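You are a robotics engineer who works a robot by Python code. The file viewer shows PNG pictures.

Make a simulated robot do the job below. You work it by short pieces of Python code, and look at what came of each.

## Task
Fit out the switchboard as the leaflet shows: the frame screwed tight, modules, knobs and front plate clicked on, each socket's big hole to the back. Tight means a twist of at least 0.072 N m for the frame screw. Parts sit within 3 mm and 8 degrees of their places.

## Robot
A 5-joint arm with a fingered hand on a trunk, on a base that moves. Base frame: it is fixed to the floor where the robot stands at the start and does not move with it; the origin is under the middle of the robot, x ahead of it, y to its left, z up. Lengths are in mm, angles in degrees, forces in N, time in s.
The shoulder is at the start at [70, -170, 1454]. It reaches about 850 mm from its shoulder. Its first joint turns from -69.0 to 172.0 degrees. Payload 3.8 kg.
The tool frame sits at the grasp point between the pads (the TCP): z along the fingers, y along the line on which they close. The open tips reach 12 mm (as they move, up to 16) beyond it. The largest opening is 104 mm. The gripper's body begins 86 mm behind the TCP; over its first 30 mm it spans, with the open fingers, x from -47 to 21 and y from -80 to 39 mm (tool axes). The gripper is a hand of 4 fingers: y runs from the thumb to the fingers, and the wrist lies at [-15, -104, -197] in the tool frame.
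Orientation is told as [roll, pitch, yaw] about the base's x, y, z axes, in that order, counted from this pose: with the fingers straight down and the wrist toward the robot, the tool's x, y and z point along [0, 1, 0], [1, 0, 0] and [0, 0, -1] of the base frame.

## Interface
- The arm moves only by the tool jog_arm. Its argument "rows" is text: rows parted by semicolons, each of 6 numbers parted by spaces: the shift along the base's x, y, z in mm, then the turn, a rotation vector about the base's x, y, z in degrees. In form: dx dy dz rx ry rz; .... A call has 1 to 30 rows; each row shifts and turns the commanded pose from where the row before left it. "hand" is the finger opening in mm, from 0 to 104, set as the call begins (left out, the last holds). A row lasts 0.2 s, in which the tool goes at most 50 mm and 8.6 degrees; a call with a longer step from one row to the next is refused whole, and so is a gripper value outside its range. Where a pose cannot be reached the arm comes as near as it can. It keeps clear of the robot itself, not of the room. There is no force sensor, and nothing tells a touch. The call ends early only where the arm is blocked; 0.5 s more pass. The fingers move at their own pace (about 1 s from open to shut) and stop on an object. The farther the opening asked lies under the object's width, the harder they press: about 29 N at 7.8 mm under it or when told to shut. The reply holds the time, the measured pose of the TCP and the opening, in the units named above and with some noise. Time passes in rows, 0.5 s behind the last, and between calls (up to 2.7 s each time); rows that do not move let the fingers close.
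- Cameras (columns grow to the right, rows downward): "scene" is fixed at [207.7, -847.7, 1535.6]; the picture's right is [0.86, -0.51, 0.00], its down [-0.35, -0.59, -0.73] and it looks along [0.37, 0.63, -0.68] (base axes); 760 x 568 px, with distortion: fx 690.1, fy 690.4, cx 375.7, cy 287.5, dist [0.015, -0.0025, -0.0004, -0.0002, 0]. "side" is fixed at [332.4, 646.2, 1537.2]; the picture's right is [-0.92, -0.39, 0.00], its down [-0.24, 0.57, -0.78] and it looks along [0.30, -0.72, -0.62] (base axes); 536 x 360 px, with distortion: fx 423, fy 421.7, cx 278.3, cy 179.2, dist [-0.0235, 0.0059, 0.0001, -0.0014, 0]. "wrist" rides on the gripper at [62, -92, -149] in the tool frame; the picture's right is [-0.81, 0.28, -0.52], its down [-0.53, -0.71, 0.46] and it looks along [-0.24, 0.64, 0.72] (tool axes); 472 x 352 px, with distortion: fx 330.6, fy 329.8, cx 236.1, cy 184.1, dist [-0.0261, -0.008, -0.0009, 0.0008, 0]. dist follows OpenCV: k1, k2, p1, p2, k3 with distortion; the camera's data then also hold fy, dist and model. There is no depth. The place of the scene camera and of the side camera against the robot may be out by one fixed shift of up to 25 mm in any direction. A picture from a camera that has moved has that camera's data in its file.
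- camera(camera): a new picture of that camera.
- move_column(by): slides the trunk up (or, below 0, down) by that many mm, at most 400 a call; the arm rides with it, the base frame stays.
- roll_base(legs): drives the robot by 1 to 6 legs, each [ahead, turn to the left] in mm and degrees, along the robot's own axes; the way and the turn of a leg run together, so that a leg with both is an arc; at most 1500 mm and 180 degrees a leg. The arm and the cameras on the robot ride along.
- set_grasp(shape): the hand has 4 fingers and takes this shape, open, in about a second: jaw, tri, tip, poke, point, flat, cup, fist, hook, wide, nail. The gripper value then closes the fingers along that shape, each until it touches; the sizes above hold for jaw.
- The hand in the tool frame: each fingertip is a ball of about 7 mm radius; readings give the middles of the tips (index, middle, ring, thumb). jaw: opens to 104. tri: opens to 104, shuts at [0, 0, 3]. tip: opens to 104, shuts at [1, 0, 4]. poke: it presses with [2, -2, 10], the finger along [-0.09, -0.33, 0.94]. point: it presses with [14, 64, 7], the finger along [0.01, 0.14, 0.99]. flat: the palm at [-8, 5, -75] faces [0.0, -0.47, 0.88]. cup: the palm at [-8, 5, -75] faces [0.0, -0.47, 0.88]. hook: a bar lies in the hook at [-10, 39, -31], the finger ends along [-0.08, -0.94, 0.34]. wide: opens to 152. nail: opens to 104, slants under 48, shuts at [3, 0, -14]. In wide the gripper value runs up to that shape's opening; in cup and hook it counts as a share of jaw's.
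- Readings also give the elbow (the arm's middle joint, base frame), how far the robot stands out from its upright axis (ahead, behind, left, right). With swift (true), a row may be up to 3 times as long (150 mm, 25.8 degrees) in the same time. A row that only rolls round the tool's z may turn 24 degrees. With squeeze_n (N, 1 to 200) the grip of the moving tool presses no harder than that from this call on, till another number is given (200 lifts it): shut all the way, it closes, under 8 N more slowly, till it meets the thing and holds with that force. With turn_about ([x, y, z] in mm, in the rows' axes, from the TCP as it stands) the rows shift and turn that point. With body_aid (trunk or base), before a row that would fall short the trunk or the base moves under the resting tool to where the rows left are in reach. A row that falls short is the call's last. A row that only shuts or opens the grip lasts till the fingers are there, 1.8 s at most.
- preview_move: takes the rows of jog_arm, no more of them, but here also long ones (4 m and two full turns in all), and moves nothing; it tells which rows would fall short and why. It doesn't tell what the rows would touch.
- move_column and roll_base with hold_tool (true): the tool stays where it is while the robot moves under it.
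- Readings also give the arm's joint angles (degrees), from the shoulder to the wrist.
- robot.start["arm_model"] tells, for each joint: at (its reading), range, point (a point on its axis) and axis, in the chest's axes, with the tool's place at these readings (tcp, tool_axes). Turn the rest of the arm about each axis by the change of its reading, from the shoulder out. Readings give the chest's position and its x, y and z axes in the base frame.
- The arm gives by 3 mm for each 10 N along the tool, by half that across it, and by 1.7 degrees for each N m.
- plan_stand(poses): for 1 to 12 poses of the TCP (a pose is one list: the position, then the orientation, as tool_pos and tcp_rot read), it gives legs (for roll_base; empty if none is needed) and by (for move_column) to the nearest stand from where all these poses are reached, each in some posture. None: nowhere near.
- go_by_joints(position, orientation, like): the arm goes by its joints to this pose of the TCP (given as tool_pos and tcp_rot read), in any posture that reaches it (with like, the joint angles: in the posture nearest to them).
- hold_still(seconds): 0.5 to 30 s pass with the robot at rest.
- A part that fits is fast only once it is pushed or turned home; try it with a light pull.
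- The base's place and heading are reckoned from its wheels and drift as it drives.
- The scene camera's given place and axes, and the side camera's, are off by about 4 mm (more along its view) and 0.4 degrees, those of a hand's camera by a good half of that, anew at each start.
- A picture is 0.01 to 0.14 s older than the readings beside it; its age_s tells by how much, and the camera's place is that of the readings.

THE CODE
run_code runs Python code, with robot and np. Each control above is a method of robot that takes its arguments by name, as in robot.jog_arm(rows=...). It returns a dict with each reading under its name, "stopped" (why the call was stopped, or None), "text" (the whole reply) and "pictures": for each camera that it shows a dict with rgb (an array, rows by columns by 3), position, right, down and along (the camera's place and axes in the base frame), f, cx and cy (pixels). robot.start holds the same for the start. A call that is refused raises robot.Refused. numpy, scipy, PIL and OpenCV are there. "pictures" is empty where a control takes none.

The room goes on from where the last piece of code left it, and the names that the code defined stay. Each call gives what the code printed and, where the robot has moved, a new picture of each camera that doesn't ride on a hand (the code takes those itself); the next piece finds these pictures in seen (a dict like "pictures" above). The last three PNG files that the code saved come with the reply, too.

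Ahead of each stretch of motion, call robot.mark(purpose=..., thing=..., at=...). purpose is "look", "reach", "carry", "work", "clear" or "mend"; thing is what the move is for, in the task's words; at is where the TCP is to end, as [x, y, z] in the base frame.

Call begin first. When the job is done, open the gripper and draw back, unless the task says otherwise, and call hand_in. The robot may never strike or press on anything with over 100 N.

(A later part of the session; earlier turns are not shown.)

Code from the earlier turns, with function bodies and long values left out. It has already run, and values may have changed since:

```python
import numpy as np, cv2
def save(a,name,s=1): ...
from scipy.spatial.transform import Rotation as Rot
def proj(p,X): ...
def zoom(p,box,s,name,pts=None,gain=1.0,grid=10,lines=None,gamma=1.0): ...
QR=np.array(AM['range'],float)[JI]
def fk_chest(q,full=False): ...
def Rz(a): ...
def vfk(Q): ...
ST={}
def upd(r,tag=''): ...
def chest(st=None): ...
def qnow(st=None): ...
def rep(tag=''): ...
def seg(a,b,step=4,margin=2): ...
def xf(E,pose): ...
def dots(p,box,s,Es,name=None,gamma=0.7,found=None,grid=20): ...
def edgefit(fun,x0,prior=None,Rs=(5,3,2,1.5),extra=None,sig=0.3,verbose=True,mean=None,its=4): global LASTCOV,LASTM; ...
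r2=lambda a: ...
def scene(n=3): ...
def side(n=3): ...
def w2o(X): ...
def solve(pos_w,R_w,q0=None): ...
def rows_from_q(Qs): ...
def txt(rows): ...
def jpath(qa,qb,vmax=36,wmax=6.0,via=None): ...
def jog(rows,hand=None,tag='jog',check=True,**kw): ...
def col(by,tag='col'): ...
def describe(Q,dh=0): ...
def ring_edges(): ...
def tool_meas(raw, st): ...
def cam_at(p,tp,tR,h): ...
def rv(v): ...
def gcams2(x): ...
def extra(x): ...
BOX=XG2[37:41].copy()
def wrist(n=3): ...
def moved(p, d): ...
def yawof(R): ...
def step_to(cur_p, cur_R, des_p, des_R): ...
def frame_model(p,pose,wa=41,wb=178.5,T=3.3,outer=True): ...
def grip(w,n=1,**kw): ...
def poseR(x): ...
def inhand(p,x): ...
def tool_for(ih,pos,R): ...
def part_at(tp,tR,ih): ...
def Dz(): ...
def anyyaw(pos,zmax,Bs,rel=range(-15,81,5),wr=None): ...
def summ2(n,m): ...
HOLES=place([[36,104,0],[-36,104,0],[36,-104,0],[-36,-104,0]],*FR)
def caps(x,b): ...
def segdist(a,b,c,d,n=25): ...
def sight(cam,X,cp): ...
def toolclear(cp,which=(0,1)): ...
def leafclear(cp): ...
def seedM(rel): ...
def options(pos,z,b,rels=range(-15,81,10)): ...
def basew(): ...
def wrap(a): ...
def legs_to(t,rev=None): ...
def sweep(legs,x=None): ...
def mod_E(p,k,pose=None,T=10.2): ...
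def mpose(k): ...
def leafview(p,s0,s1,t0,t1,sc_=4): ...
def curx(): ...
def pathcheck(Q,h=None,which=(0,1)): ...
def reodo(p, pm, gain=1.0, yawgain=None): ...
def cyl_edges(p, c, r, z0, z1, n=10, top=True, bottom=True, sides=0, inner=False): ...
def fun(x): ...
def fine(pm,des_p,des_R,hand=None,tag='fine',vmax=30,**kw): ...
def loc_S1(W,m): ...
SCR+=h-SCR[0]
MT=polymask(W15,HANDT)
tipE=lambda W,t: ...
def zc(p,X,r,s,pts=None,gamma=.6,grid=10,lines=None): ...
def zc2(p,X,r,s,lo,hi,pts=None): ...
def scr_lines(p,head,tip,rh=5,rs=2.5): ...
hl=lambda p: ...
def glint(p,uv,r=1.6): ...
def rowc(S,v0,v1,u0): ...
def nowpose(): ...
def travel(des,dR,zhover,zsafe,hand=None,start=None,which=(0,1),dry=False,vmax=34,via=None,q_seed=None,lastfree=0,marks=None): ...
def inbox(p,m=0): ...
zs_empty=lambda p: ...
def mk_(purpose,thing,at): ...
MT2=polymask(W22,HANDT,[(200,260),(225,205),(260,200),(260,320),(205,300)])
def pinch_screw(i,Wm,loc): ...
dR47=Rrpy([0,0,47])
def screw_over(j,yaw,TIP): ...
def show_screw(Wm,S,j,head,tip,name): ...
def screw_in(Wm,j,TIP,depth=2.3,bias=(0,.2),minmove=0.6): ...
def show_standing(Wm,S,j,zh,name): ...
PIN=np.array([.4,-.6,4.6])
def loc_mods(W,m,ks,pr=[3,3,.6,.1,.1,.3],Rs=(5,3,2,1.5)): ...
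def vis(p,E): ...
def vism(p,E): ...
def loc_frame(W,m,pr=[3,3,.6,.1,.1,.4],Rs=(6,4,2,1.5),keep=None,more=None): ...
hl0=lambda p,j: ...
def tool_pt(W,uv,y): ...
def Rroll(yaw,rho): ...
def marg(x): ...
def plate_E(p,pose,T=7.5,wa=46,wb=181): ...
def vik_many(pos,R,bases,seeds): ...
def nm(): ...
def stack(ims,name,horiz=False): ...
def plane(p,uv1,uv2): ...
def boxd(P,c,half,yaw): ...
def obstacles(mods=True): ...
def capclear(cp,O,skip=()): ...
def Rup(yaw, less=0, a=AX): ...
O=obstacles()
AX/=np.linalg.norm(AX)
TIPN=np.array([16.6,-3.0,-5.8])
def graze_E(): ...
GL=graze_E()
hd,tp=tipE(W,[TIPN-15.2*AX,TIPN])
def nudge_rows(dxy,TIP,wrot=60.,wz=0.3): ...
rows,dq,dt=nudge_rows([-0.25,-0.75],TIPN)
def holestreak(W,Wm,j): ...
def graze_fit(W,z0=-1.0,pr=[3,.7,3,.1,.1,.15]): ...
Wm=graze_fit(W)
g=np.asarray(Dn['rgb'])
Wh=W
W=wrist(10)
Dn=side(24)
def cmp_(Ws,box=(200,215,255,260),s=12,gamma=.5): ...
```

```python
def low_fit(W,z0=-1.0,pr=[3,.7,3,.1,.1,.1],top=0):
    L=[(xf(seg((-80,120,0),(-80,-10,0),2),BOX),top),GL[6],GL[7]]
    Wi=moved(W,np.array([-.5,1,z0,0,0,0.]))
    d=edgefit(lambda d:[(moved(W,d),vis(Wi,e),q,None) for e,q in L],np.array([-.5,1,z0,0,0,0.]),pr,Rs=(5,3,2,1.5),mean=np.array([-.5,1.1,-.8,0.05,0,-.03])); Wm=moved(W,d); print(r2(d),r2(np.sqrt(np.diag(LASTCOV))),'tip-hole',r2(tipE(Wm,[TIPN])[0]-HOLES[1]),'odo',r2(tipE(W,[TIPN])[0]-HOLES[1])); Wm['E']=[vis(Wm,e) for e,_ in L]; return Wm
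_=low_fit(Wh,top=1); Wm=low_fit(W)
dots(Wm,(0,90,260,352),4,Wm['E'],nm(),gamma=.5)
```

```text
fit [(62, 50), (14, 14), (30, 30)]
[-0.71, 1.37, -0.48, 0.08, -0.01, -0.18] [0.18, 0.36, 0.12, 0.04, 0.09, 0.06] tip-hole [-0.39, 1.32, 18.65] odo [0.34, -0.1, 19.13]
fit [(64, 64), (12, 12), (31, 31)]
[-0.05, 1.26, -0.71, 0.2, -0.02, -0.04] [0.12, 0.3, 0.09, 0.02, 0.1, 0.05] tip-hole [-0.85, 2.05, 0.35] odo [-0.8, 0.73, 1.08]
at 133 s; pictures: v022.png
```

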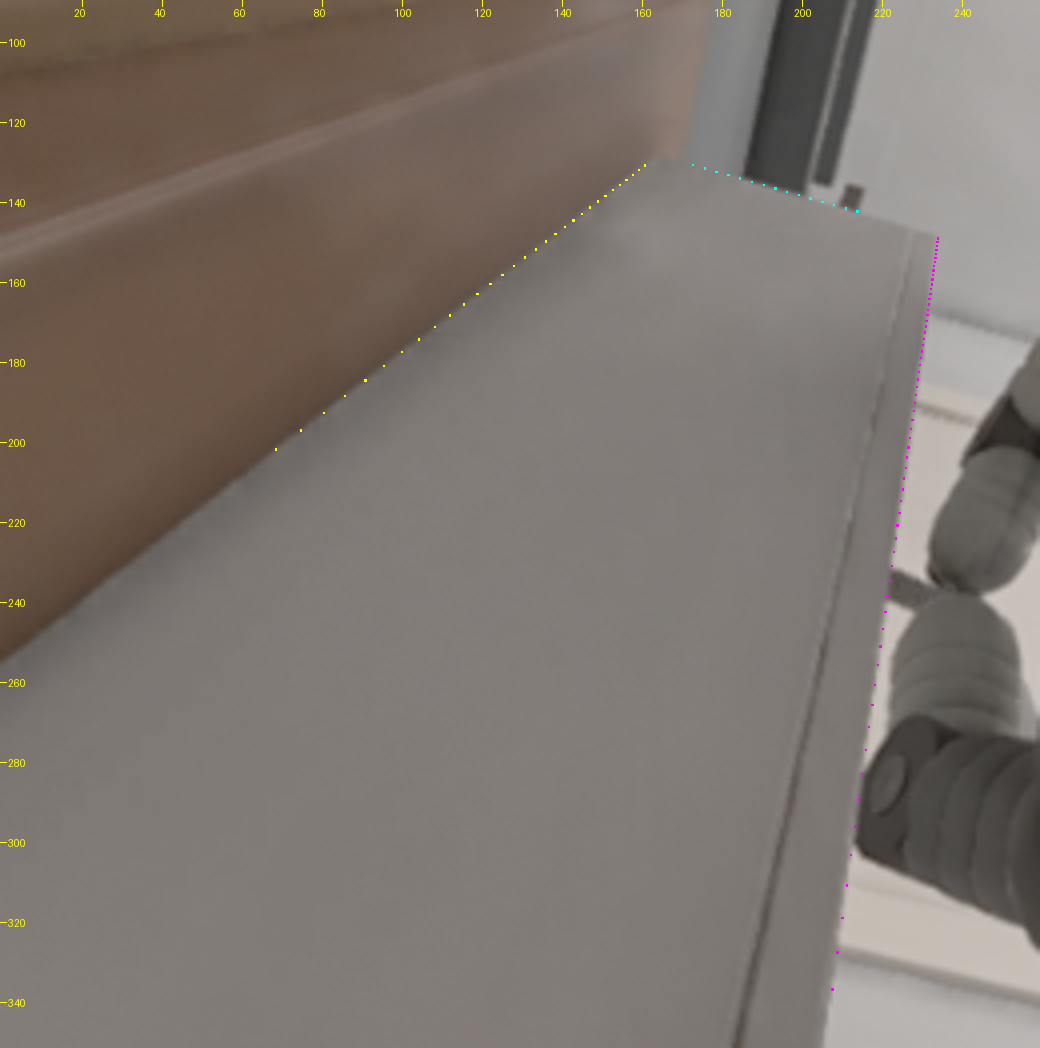

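```python
rows,dq,dt=nudge_rows([0.4,-0.75],TIPN,wz=10); print(r2(rows),r2(dt))
jog(rows); rep('nudge'); print(ST['fingertips'],ST['trunk travel left (down, up)'])
W=wrist(10); Dn=side(24); Wm=low_fit(W)
stack(cmp_([Wh,W])+[zc2(Dn,HOLES[1]+[0,0,6],10,27,25,80)],nm(),True)
```

```text
[[0.39, -0.73, 0.0, -0.05, -0.03, 0.04]] [0.4, -0.75, -0.0]
nudge t 133.7 tcp [592.4, -29.4, 867.5] [-70.6, -6.6, 114.9] gap 2.3 q [-20.7  17.8  74.6  25.5 -55.9] h 1433.8 base [ 113.4 -234.5   61.5] model err [ 0.4 -1.4 -0.7] [-0.11, 0.12, 0.06] 
[[4.8, 5.9, -14.1], [-9.0, -4.5, -52.8], [-24.6, -5.8, -60.7], [1.9, -12.8, -15.2]] [-883.0, 57.0]
fit [(63, 60), (12, 11), (31, 31)]
[-0.4, 1.42, -0.47, 0.21, -0.02, -0.03] [0.12, 0.32, 0.09, 0.03, 0.1, 0.05] tip-hole [0.13, 0.9, 0.03] odo [0.53, -0.58, 0.53]
at 134 s; pictures: scene, side, v023.png
```

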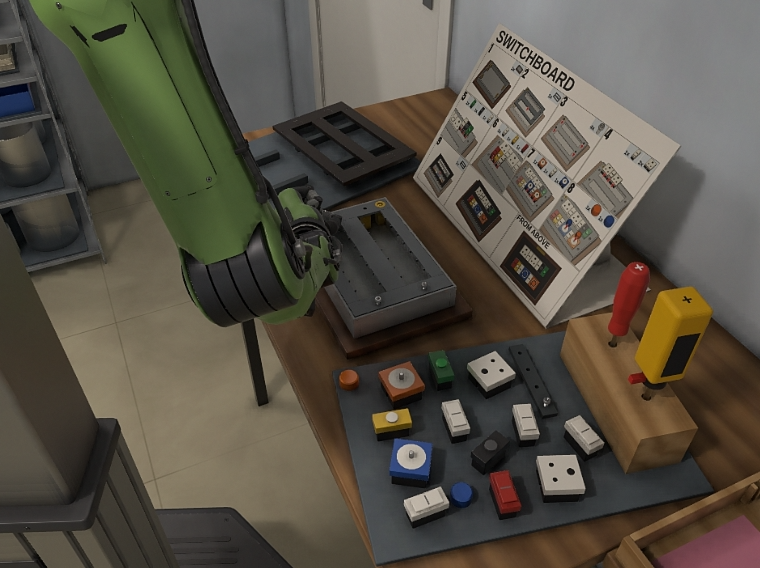

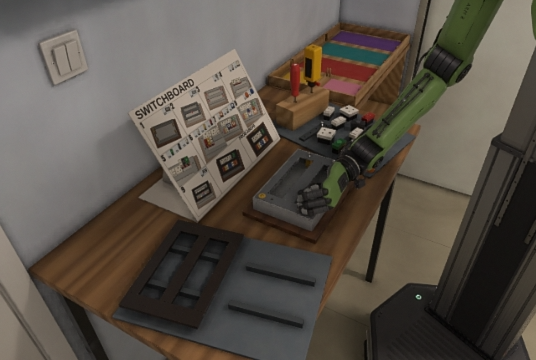

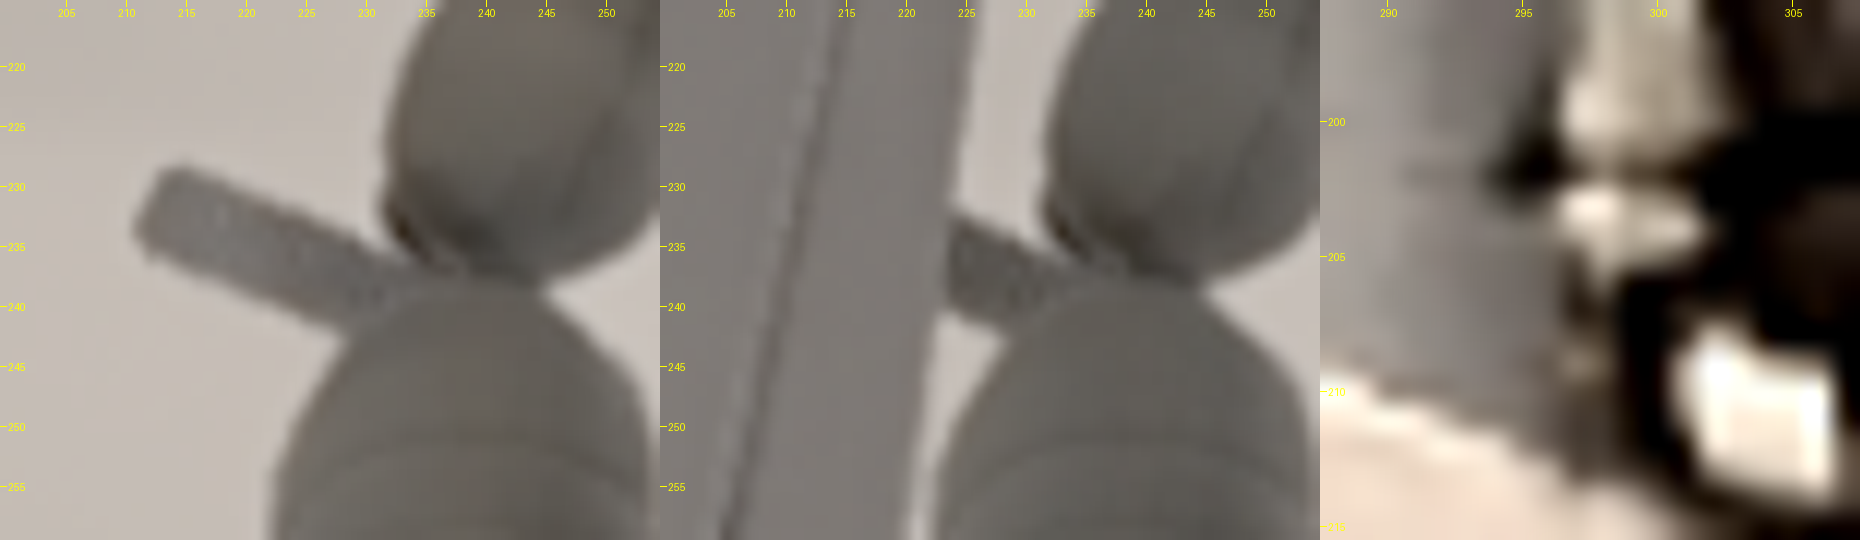

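```python
col(-1.3); rep('in'); print(ST['fingertips'],ST['trunk travel left (down, up)'])
Wp=W; W=wrist(10); Dn=side(24); Wm=low_fit(W)
stack(cmp_([Wp,W])+[zc2(Dn,HOLES[1]+[0,0,6],10,27,25,80)],nm(),True)
```

```text
in t 134.3 tcp [593.1, -28.3, 866.2] [-70.6, -6.6, 115.0] gap 2.3 q [-21.   18.1  75.4  24.9 -55.7] h 1430.4 base [ 113.  -234.    61.5] model err [ 1.  -0.6 -0.9] [0.02, 0.11, 0.03] 
[[4.8, 5.9, -14.1], [-9.0, -4.5, -52.8], [-24.6, -5.8, -60.7], [1.9, -12.8, -15.2]] [-882.0, 58.0]
fit [(64, 63), (12, 11), (31, 31)]
[-0.13, 1.73, -0.06, 0.19, -0.03, -0.04] [0.12, 0.32, 0.09, 0.02, 0.1, 0.05] tip-hole [0.53, 1.11, -1.13] odo [0.66, -0.67, -1.05]
at 134 s; pictures: scene, side, v024.png
```

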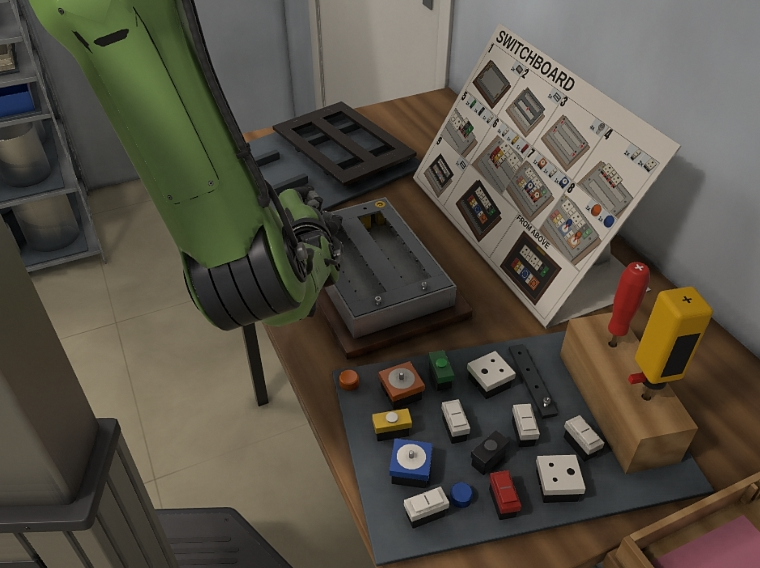

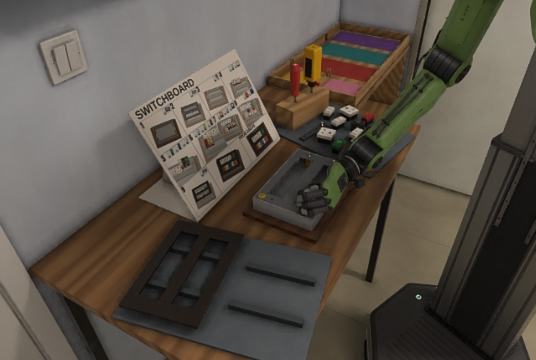

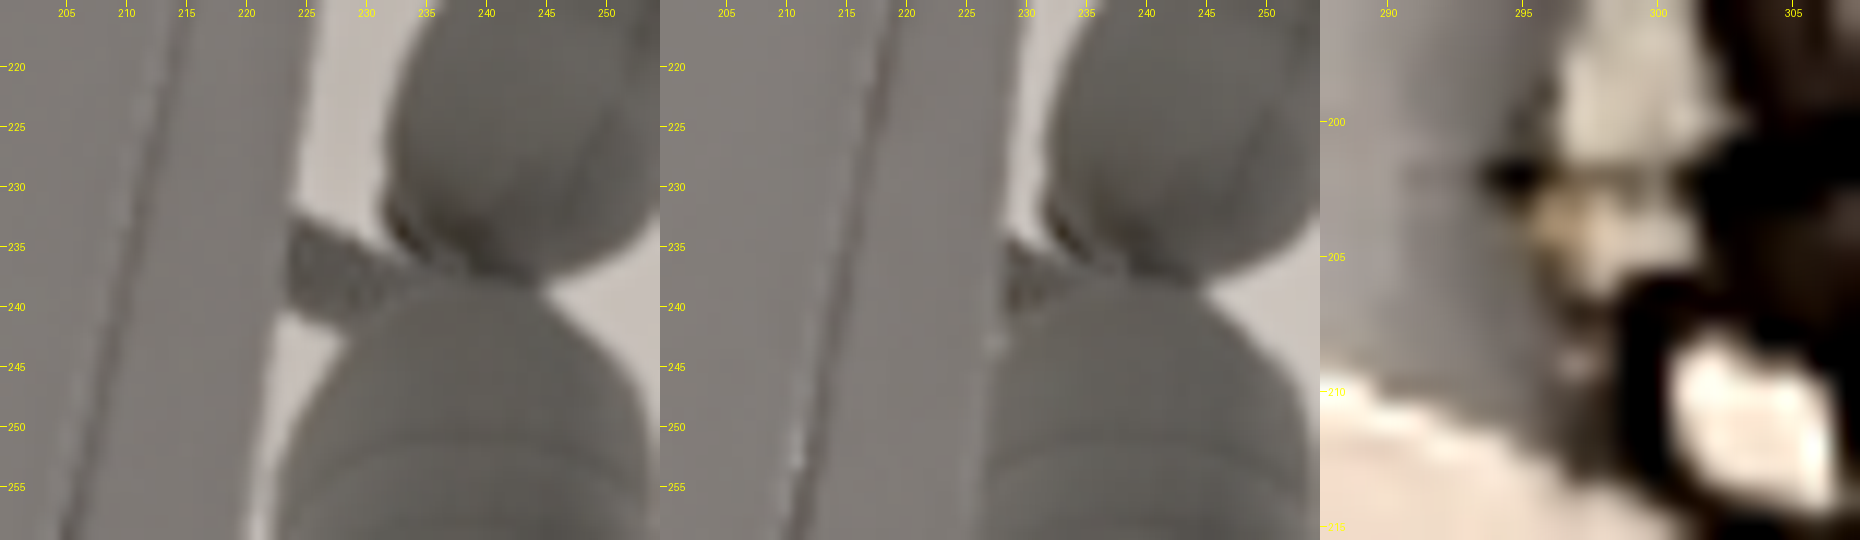

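```python
jog(np.array([[-0.35,0.1,-1.9,0,0,0.]])); rep('in'); print(ST['fingertips'],ST['trunk travel left (down, up)'])
Wp=W; W=wrist(10); Dn=side(24); Wm=low_fit(W)
stack(cmp_([Wp,W],box=(210,205,265,270),s=11)+[zc2(Dn,HOLES[1]+[0,0,6],10,27,25,80)],nm(),True)
```

```text
in t 134.9 tcp [591.7, -29.3, 864.4] [-70.7, -6.6, 114.9] gap 2.3 q [-20.8  17.8  74.6  25.6 -56. ] h 1430.5 base [ 112.9 -233.9   61.5] model err [ 0.7 -1.2 -0.3] [-0.03, 0.1, -0.0] 
[[4.8, 5.9, -14.1], [-9.0, -4.5, -52.8], [-24.6, -5.8, -60.7], [1.9, -12.8, -15.2]] [-882.0, 58.0]
fit [(64, 60), (12, 12), (31, 31)]
[0.67, 1.44, -0.41, 0.2, -0.03, -0.05] [0.11, 0.3, 0.08, 0.02, 0.1, 0.05] tip-hole [-0.05, 0.58, -3.69] odo [-0.72, -0.92, -3.25]
at 135 s; pictures: scene, side, v025.png
```

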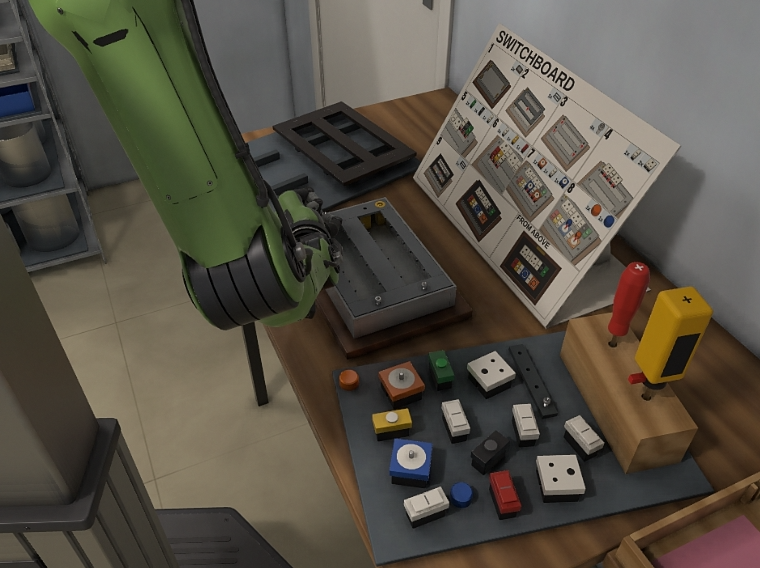

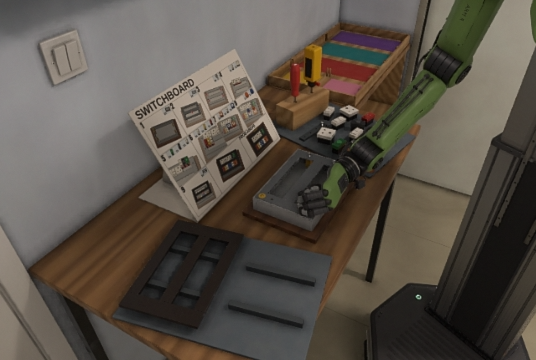

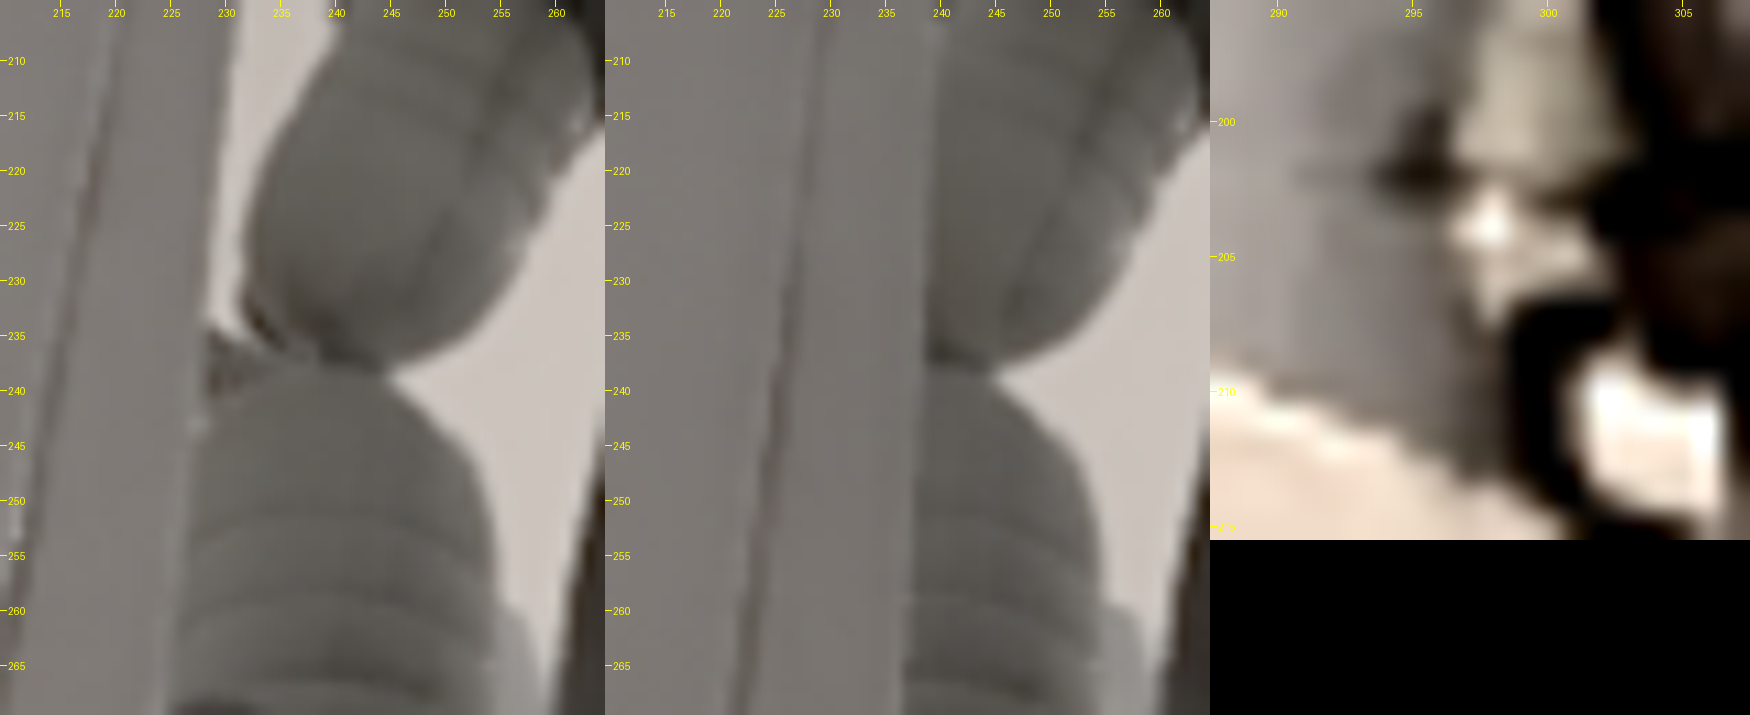

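```python
robot.mark(**mk_('clear','frame screw',Wm['tp']+[0,0,25]))
grip(17,squeeze_n=200)
Dn1=side(12); W1_=wrist(4)
col(25); rep('up')
W=wrist(10); Dn=side(16); S=scene(8)
stack([zc2(Dn1,HOLES[1]+[0,0,6],10,27,25,80),zc2(Dn,HOLES[1]+[0,0,6],10,27,25,80),zc(W,HOLES[1]+[0,0,12],40,9,[HOLES[1]],gamma=.5)],nm(),True)
```

```text
grip 17 gap 17.4 tips [[2.8, 15.8, -12.7], [-8.6, -4.2, -48.6], [-24.7, -7.1, -56.2], [2.1, -17.2, -15.4]] t 136.2
up t 137.2 tcp [592.4, -29.7, 889.1] [-70.7, -6.7, 115.1] gap 17.5 q [-21.2  18.   75.5  24.9 -55.7] h 1452.8 base [ 113.6 -234.6   61.5] model err [ 1.4 -0.5  0.4] [0.19, -0.09, 0.13]
at 137 s; pictures: scene, side, v026.png
```

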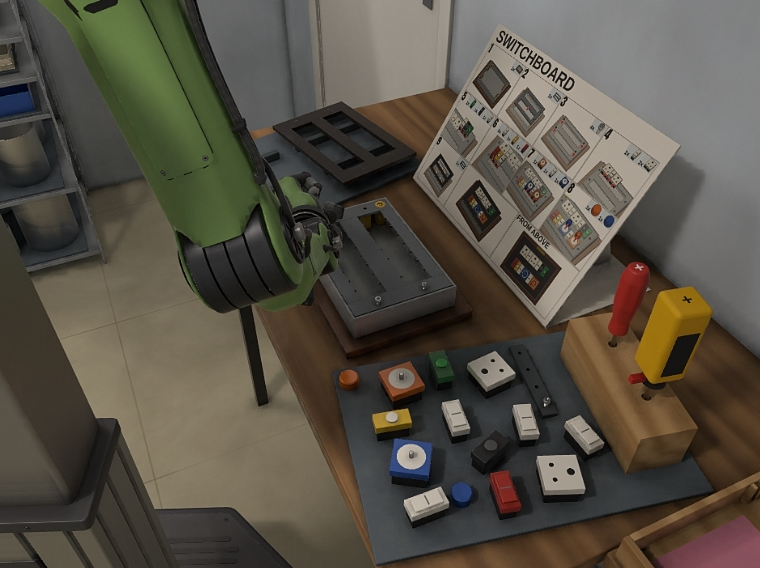

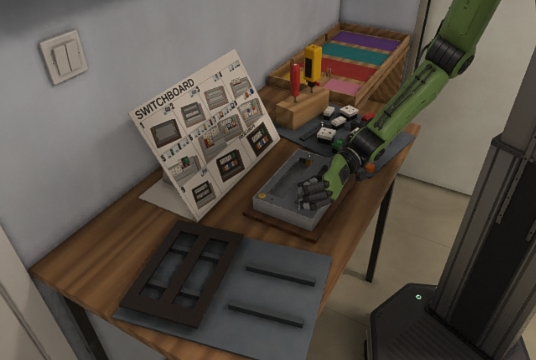

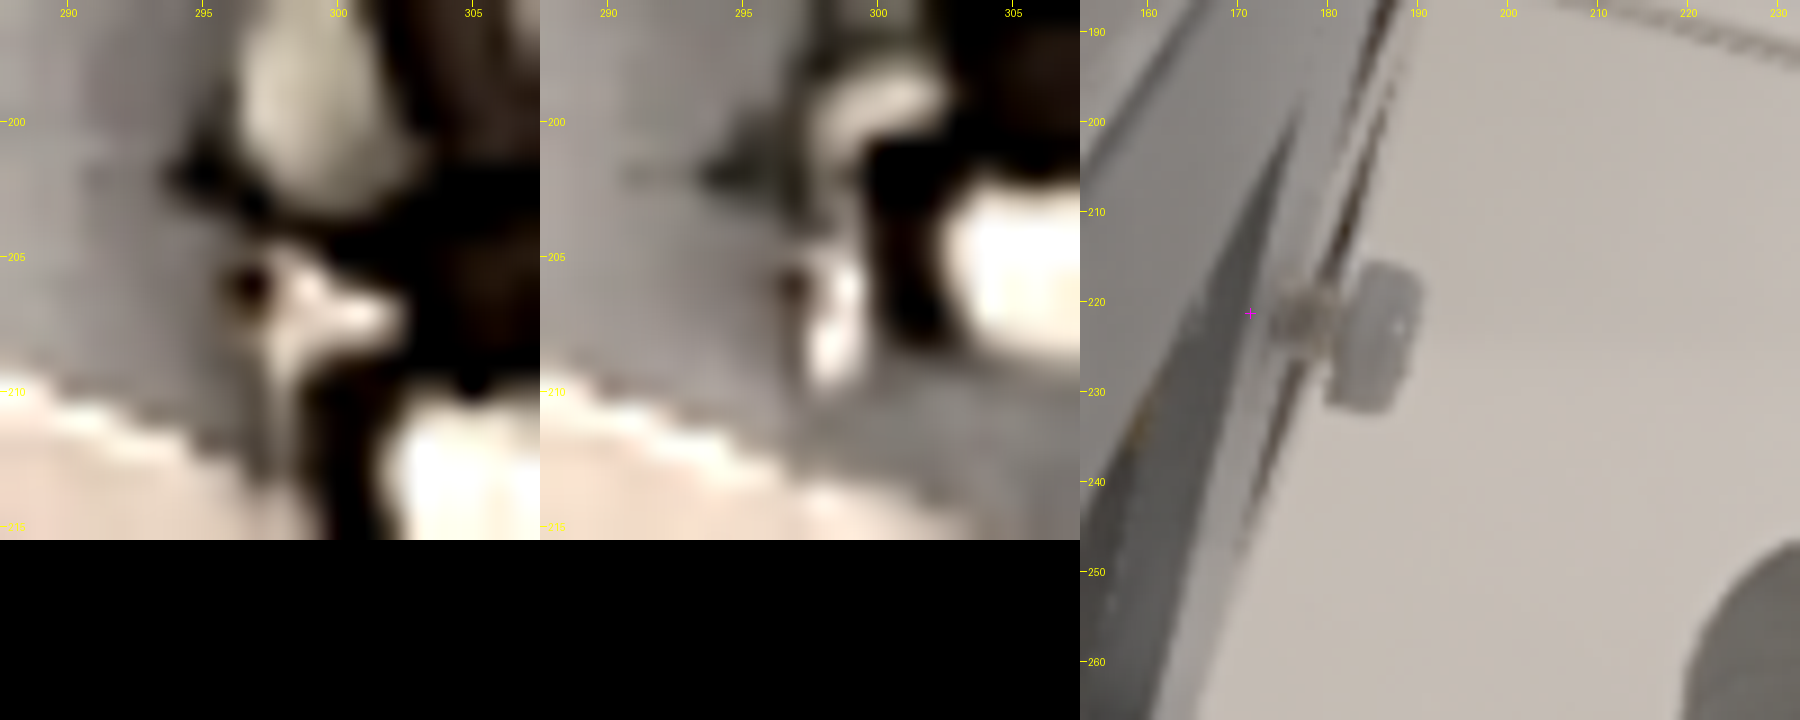

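```python
des=SCR[3]-dR47@PIN
P=travel(des,dR47,des[2]+18,0,hand=19,dry=True,q_seed=seedM(47-61)); print(np.round(P))
xa,_=solve(*nowpose()); xb,_=solve(des,dR47,seedM(47-61)); Q,rows=jpath(xa[:5],xb[:5],vmax=34)
print([ (round(c[0]),c[1],c[2]) for c in [capclear(caps(np.r_[q,xa[5]],basew()),O,skip=('column',)) for q in Q]][:6])
print([round(toolclear(caps(np.r_[xb[:5],h],basew()))[0]) for h in np.linspace(xa[5],xb[5],12)])
```

```text
travel: up 0, n 20, z 803..889, end z 854, h 1453, q [ -46.5   49.5   45.1   33.7   60.4 1426.1]
clear tools 18 hand leaflet 101 fing
[[ 595.  -37.  889.]
 [ 596.  -50.  880.]
 [ 597.  -67.  869.]
 [ 599.  -86.  858.]
 [ 601. -107.  847.]
 [ 603. -131.  836.]
 [ 606. -157.  826.]
 [ 608. -185.  818.]
 [ 611. -214.  811.]
 [ 615. -243.  806.]
 [ 619. -272.  804.]
 [ 623. -301.  803.]
 [ 628. -329.  804.]
 [ 634. -356.  808.]
 [ 639. -381.  812.]
 [ 645. -404.  819.]
 [ 651. -425.  825.]
 [ 658. -444.  833.]
 [ 663. -459.  840.]
 [ 669. -473.  847.]
 [ 674. -484.  854.]]
[(19, 'cam', 'box'), (10, 'thumb', 'box'), (0, 'thumb', 'box'), (-11, 'thumb', 'box'), (-22, 'thumb', 'box'), (-32, 'thumb', 'box')]
[18, 18, 18, 18, 18, 18, 18, 17, 17, 17, 17, 17]
at 137 s; pictures: none, as the robot has not moved
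```

```python
def arcQ(qa,qb,s,H,pw=1.0,side=0.):
    qa=np.array(qa,float); qb=np.array(qb,float); Ql=qa+(qb-qa)*s[:,None]
    pa=fk_chest(qa)[0]; pb=fk_chest(qb)[0]; bump=np.sin(np.pi*s).clip(0)**pw
    d=(pb-pa)[:2]; nrm=np.r_[-d[1],d[0],0]/(np.linalg.norm(d)+1e-9)
    Pd=pa+(pb-pa)*s[:,None]+np.outer(bump,[0,0,H])+side*np.outer(np.sin(np.pi*s),nrm)
    Q=Ql.copy(); Rl=vfk(Ql)[1]
    for it in range(25):
        p,R,pts,axs=vfk(Q); Jv=np.cross(axs,p[:,None]-pts).transpose(0,2,1)*np.pi/180; Jw=axs.transpose(0,2,1)
        er=np.degrees(Rot.from_matrix(Rl@R.transpose(0,2,1)).as_rotvec())
        wv=np.array([.15,.15,1.]); A=np.concatenate([wv[None,:,None]*Jv,0.5*Jw,np.tile(.35*np.eye(5),(len(Q),1,1))],1); y=np.concatenate([wv*(Pd-p),0.5*er,.35*(Ql-Q)],1)
        At=A.transpose(0,2,1); dq=np.linalg.solve(At@A,At@y[:,:,None])[:,:,0]
        dq*=np.minimum(1,8/np.maximum(np.abs(dq).max(1,keepdims=True),1e-9)); Q=np.clip(Q+dq,np.minimum(QR[:,0]+2,Ql),np.maximum(QR[:,1]-2,Ql))
    Q[0]=qa; Q[-1]=qb; return Q
def arcpath(qa,qb,H,vmax=38,wmax=6.5,pw=1.0,side=0.):
    L=np.linalg.norm(fk_chest(qa)[0]-fk_chest(qb)[0])
    for n in range(max(2,int(L/vmax)),31):
        u=np.linspace(0,1,n+1); s=u if n<4 else 0.55*u+0.45*(3*u*u-2*u**3)
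        Q=arcQ(qa,qb,s,H,pw,side); r=rows_from_q(Q)
        if np.linalg.norm(r[:,:3],axis=1).max()<=vmax and np.linalg.norm(r[:,3:],axis=1).max()<=wmax and np.abs(np.diff(Q,axis=0)).max()<9: break
    return Q,r
def worldpose(q,h,b=None):
    b=basew() if b is None else b; p,R=fk_chest(q); return Rz(b[2])@p+[b[0],b[1],h],Rz(b[2])@R
def showpath(Q,h,O,which=(0,1),every=1):
    b=basew()
    for i,q in enumerate(Q):
        if i%every and i!=len(Q)-1: continue
        cp=caps(np.r_[q,h],b); p,R=worldpose(q,h,b)
        print(i,np.round(p),'tilt %.0f'%np.degrees(np.arccos(np.clip(-R[2,2],-1,1))),np.round(q),'%.0f %s %s'%capclear(cp,O,skip=('column',)),'leaf %.0f'%leafclear(cp)[0],'tool %.0f'%toolclear(cp,which)[0])
Q,rows=arcpath(xa[:5],xb[:5],55); showpath(Q,xa[5],O)
```

```text
0 [595. -37. 889.] tilt 71 [-21.  18.  75.  25. -56.] 19 cam box leaf 207 tool 321
1 [598. -47. 893.] tilt 69 [-23.  20.  76.  25. -52.] 17 cam box leaf 205 tool 309
2 [601. -58. 897.] tilt 68 [-24.  22.  78.  26. -48.] 17 cam box leaf 202 tool 295
3 [606. -71. 901.] tilt 66 [-26.  25.  79.  26. -43.] 19 cam box leaf 198 tool 278
4 [610. -85. 906.] tilt 63 [-28.  28.  80.  27. -37.] 24 cam box leaf 195 tool 259
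5 [ 615. -101.  911.] tilt 60 [-30.  31.  81.  28. -31.] 33 cam box leaf 191 tool 238
6 [ 621. -117.  915.] tilt 57 [-32.  35.  81.  29. -25.] 45 thumb box leaf 186 tool 215
7 [ 628. -134.  919.] tilt 53 [-34.  39.  81.  30. -18.] 49 thumb box leaf 181 tool 192
8 [ 636. -152.  923.] tilt 49 [-36.  43.  80.  32. -10.] 52 thumb box leaf 174 tool 167
9 [ 645. -173.  925.] tilt 44 [-38.  47.  78.  35.  -3.] 54 thumb box leaf 166 tool 143
10 [ 654. -197.  925.] tilt 40 [-40.  50.  76.  37.   5.] 56 thumb box leaf 157 tool 120
11 [ 662. -223.  925.] tilt 35 [-42.  53.  73.  40.  12.] 56 thumb box leaf 148 tool 99
12 [ 670. -251.  923.] tilt 30 [-43.  55.  70.  42.  19.] 55 thumb box leaf 139 tool 82
13 [ 675. -280.  920.] tilt 25 [-45.  56.  66.  44.  26.] 58 thumb box leaf 132 tool 71
14 [ 679. -309.  915.] tilt 20 [-46.  57.  63.  44.  32.] 61 fing box leaf 125 tool 58
15 [ 681. -337.  909.] tilt 16 [-47.  57.  61.  44.  37.] 64 fing box leaf 120 tool 46
16 [ 682. -363.  902.] tilt 13 [-48.  57.  58.  43.  41.] 58 thumb S1 leaf 115 tool 38
17 [ 682. -387.  895.] tilt 10 [-49.  56.  56.  42.  45.] 51 thumb S1 leaf 107 tool 34
18 [ 681. -409.  887.] tilt 7 [-49.  55.  54.  41.  49.] 44 thumb S1 leaf 102 tool 33
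19 [ 680. -429.  879.] tilt 5 [-49.  54.  52.  39.  52.] 38 thumb S1 leaf 102 tool 33
20 [ 678. -446.  872.] tilt 3 [-48.  53.  50.  37.  55.] 37 thumb S1 leaf 104 tool 31
21 [ 677. -461.  865.] tilt 2 [-48.  51.  48.  36.  57.] 27 thumb W2 leaf 109 tool 26
22 [ 675. -473.  859.] tilt 1 [-47.  50.  47.  35.  59.] 21 thumb W2 leaf 114 tool 20
23 [ 674. -484.  854.] tilt 0 [-47.  49.  45.  34.  60.] 18 thumb W2 leaf 120 tool 18
at 137 s; pictures: none, as the robot has not moved
```

```python
robot.mark(**mk_('reach','frame screw',des))
upd(robot.set_grasp(shape='tip'),'shape')
xa,_=solve(*nowpose()); xb,_=solve(des,dR47,xb[:5]); Q,rows=arcpath(xa[:5],xb[:5],55)
r=jog(rows,hand=19); rep('hover')
W=wrist(5); S=scene(8); Wm=loc_mods(W,MT2,['S1','W2','W1','green'])
print('screw in tool',Wm['tR'].T@(SCR[3]-Wm['tp']))
stack([dots(Wm,(0,0,472,352),2.5,Wm['E']),zc(Wm,SCR[3],30,13,SCR[3:4],lines=scr_lines(Wm,SCR[3],SCR[3]-[0,0,5],4.7,2.3))],nm(),True)
```

```text
hover t 143.2 tcp [674.6, -475.0, 853.8] [-0.2, -0.2, 47.2] gap 19.5 q [-46.   49.2  44.5  33.9  60.1] h 1455.2 base [ 113.8 -235.2   61.5] model err [ 1.   0.9 -0.2] [-0.11, -0.03, 0.08] 
fit [(102, 101), (54, 53), (0, 0), (51, 43)]
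[-1.39, 0.28, 0.06, 0.01, 0.02, -0.27] tcp [ 673.3 -483.4  853.6] [-0.1 -0.2 46.7]
screw in tool [ 0.1 -0.6 31.6]
at 143 s; pictures: scene, side, v027.png
```

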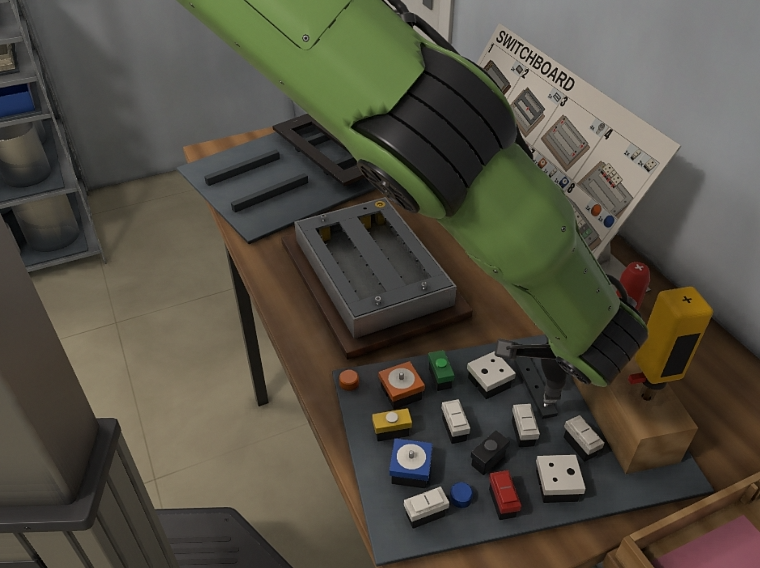

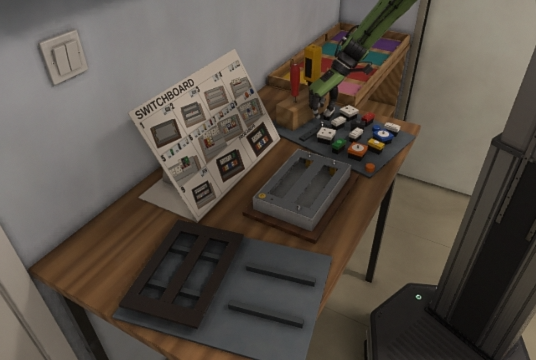

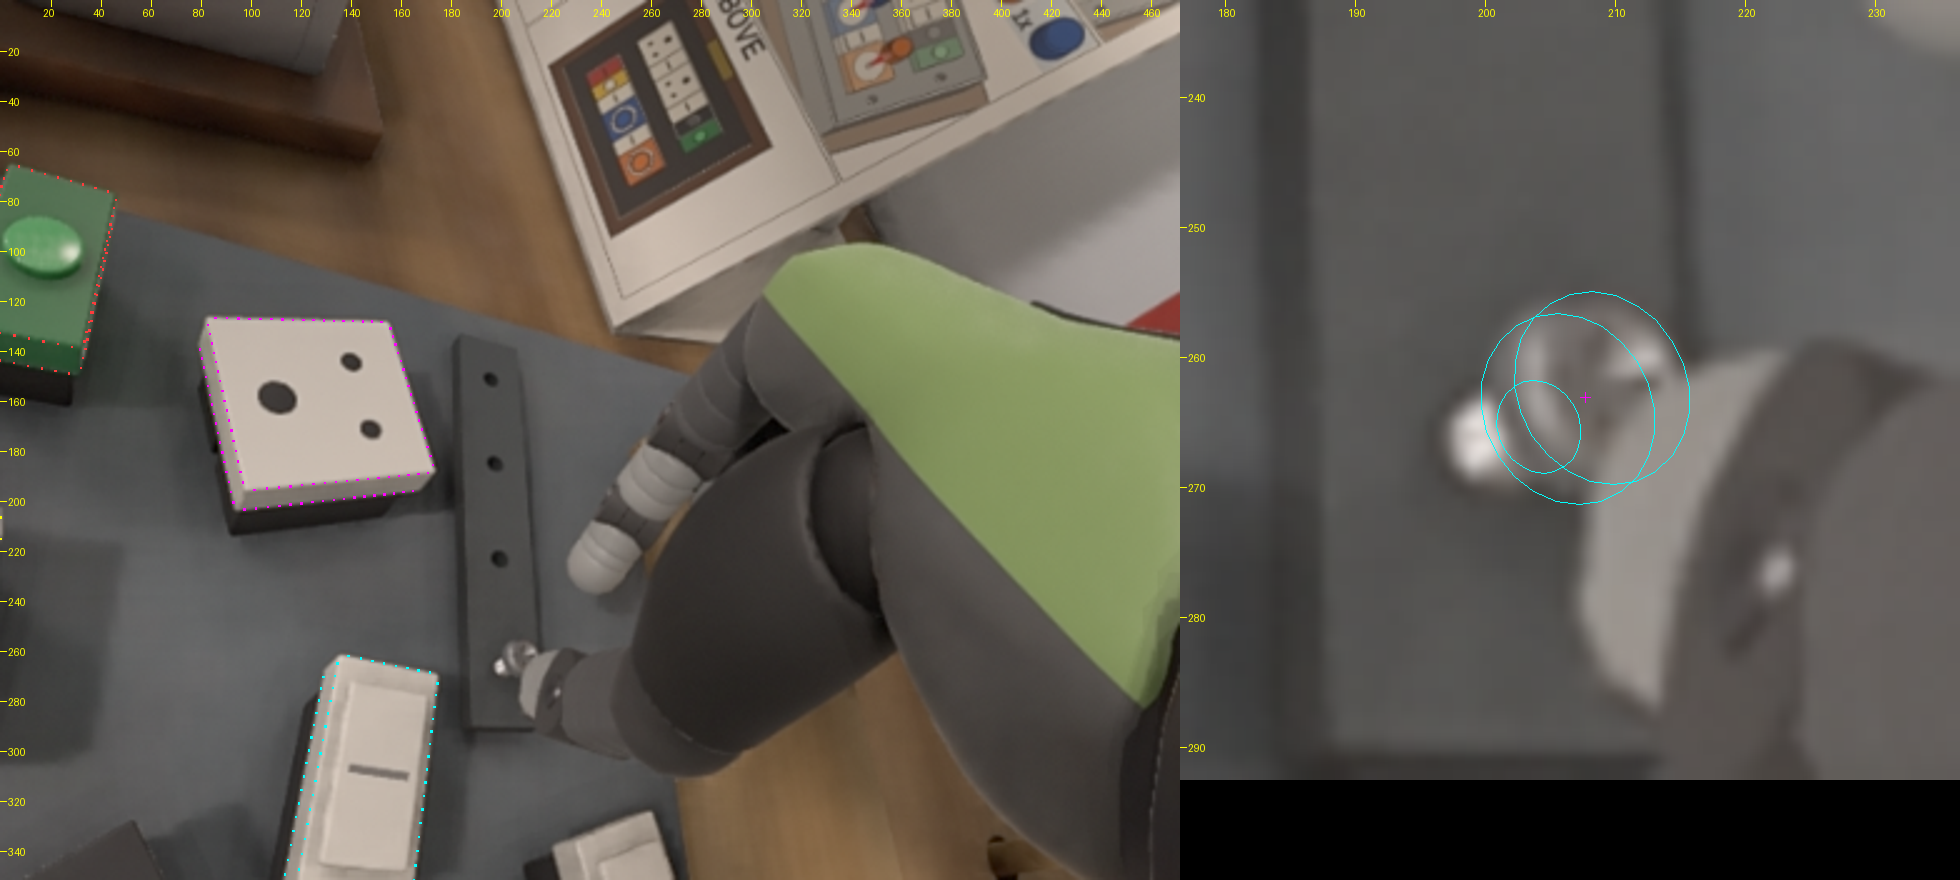

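```python
des=SCR[3]-dR47@PIN
col(des[2]-Wm['tp'][2]); rep('down')
W=wrist(6); Wm=loc_mods(W,MT2,['S1','W2','green']); print('screw in tool',r2(Wm['tR'].T@(SCR[3]-Wm['tp'])))
stack([zc(Wm,SCR[3],24,16,None,gamma=.55,grid=5),zc(Wm,SCR[3],24,16,SCR[3:4],lines=scr_lines(Wm,SCR[3],SCR[3]-[0,0,7],4.7,2.3),gamma=.55,grid=5)],nm(),True)
```

```text
down t 144.2 tcp [672.2, -476.5, 827.9] [-0.2, -0.1, 47.3] gap 19.5 q [-46.2  49.3  44.7  33.9  60.1] h 1427.9 base [ 114.  -235.1   61.5] model err [-1.4 -0.5  0.5] [-0.13, -0.01, 0.0] 
fit [(102, 101), (56, 56), (54, 47)]
[0.01, 0.45, -1.14, -0.08, -0.0, -0.2] tcp [ 672.9 -483.3  827.1] [-0.2 -0.1 46.8]
screw in tool [-0.26, -0.44, 5.19]
at 144 s; pictures: scene, side, v028.png
```

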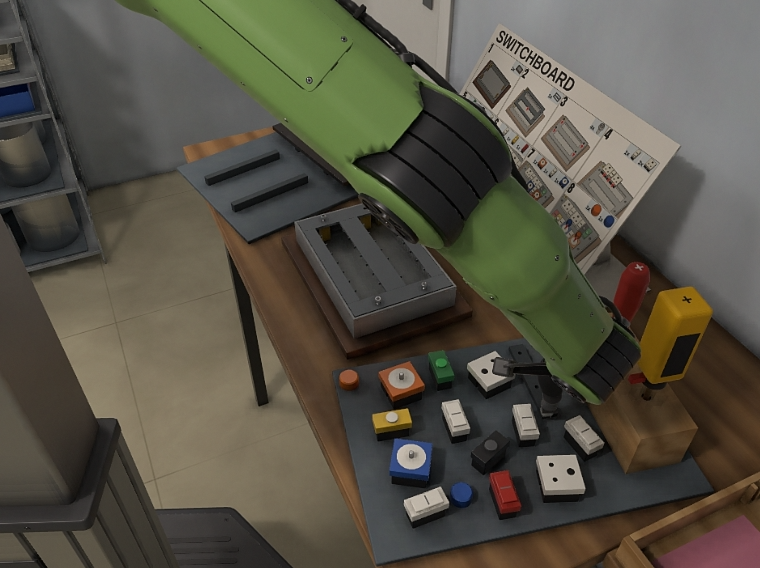

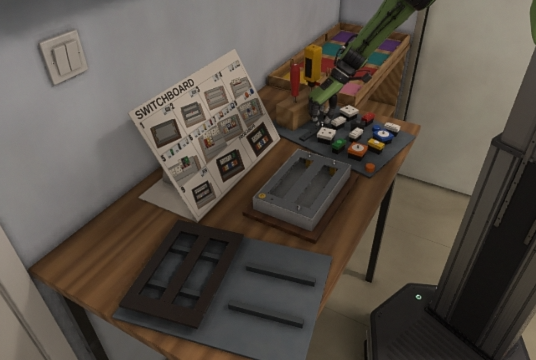

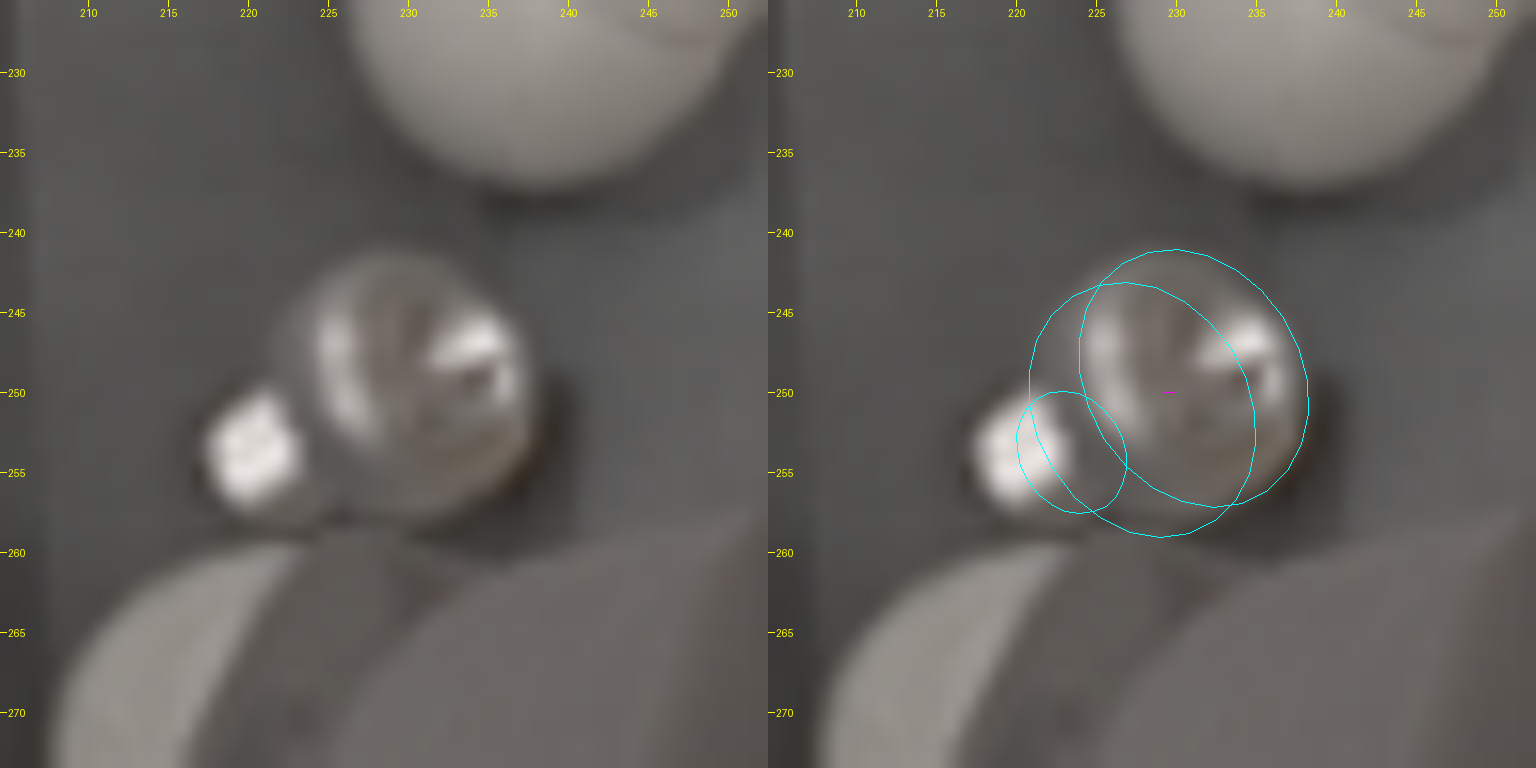

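```python
reodo(W,Wm,yawgain=0)
grip(0,squeeze_n=4)
W=wrist(6); Wm=loc_mods(W,MT,['S1','W2','green'])
zc(Wm,SCR[3],24,16,None,gamma=.55,grid=5).save(nm())
for y,x in options(HOLES[0],878,basew(),range(-20,50,5)): print('%.0f'%y,np.round(x),'mg %.0f'%marg(x))
print(qnow(),chest()[0])
```

```text
grip 0 gap 7.0 tips [[1.7, 9.9, 3.7], [-9.2, -3.9, -49.1], [-24.8, -7.3, -56.4], [-0.2, -11.7, 2.8]] t 145.3
fit [(102, 101), (56, 56), (52, 47)]
[-0.32, 0.96, -0.26, -0.03, -0.01, -0.26] tcp [ 673.5 -483.4  826.6] [-0.2 -0.1 46.8]
46 [ -59.  121.  118.  -38.  133. 1267.] mg 7
51 [ -56.  117.  117.  -34.  125. 1262.] mg 10
56 [ -54.  114.  116.  -30.  118. 1260.] mg 12
61 [ -53.  112.  115.  -25.  112. 1259.] mg 13
66 [ -52.  110.  114.  -20.  106. 1259.] mg 14
71 [ -51.  109.  112.  -16.  101. 1258.] mg 15
76 [ -51.  109.  110.  -11.   97. 1258.] mg 15
81 [ -51.  109.  108.   -6.   93. 1257.] mg 15
86 [ -50.  109.  107.   -1.   89. 1255.] mg 16
91 [ -50.  109.  105.    4.   86. 1252.] mg 16
96 [ -51.  110.  103.    9.   82. 1249.] mg 15
101 [ -51.  111.  101.   13.   79. 1245.] mg 15
106 [ -51.  112.   99.   18.   76. 1241.] mg 15
[-46.   49.3  44.5  34.   60. ] [ 114.4 -235.3 1427.9]
at 145 s; pictures: scene, side, v029.png
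```

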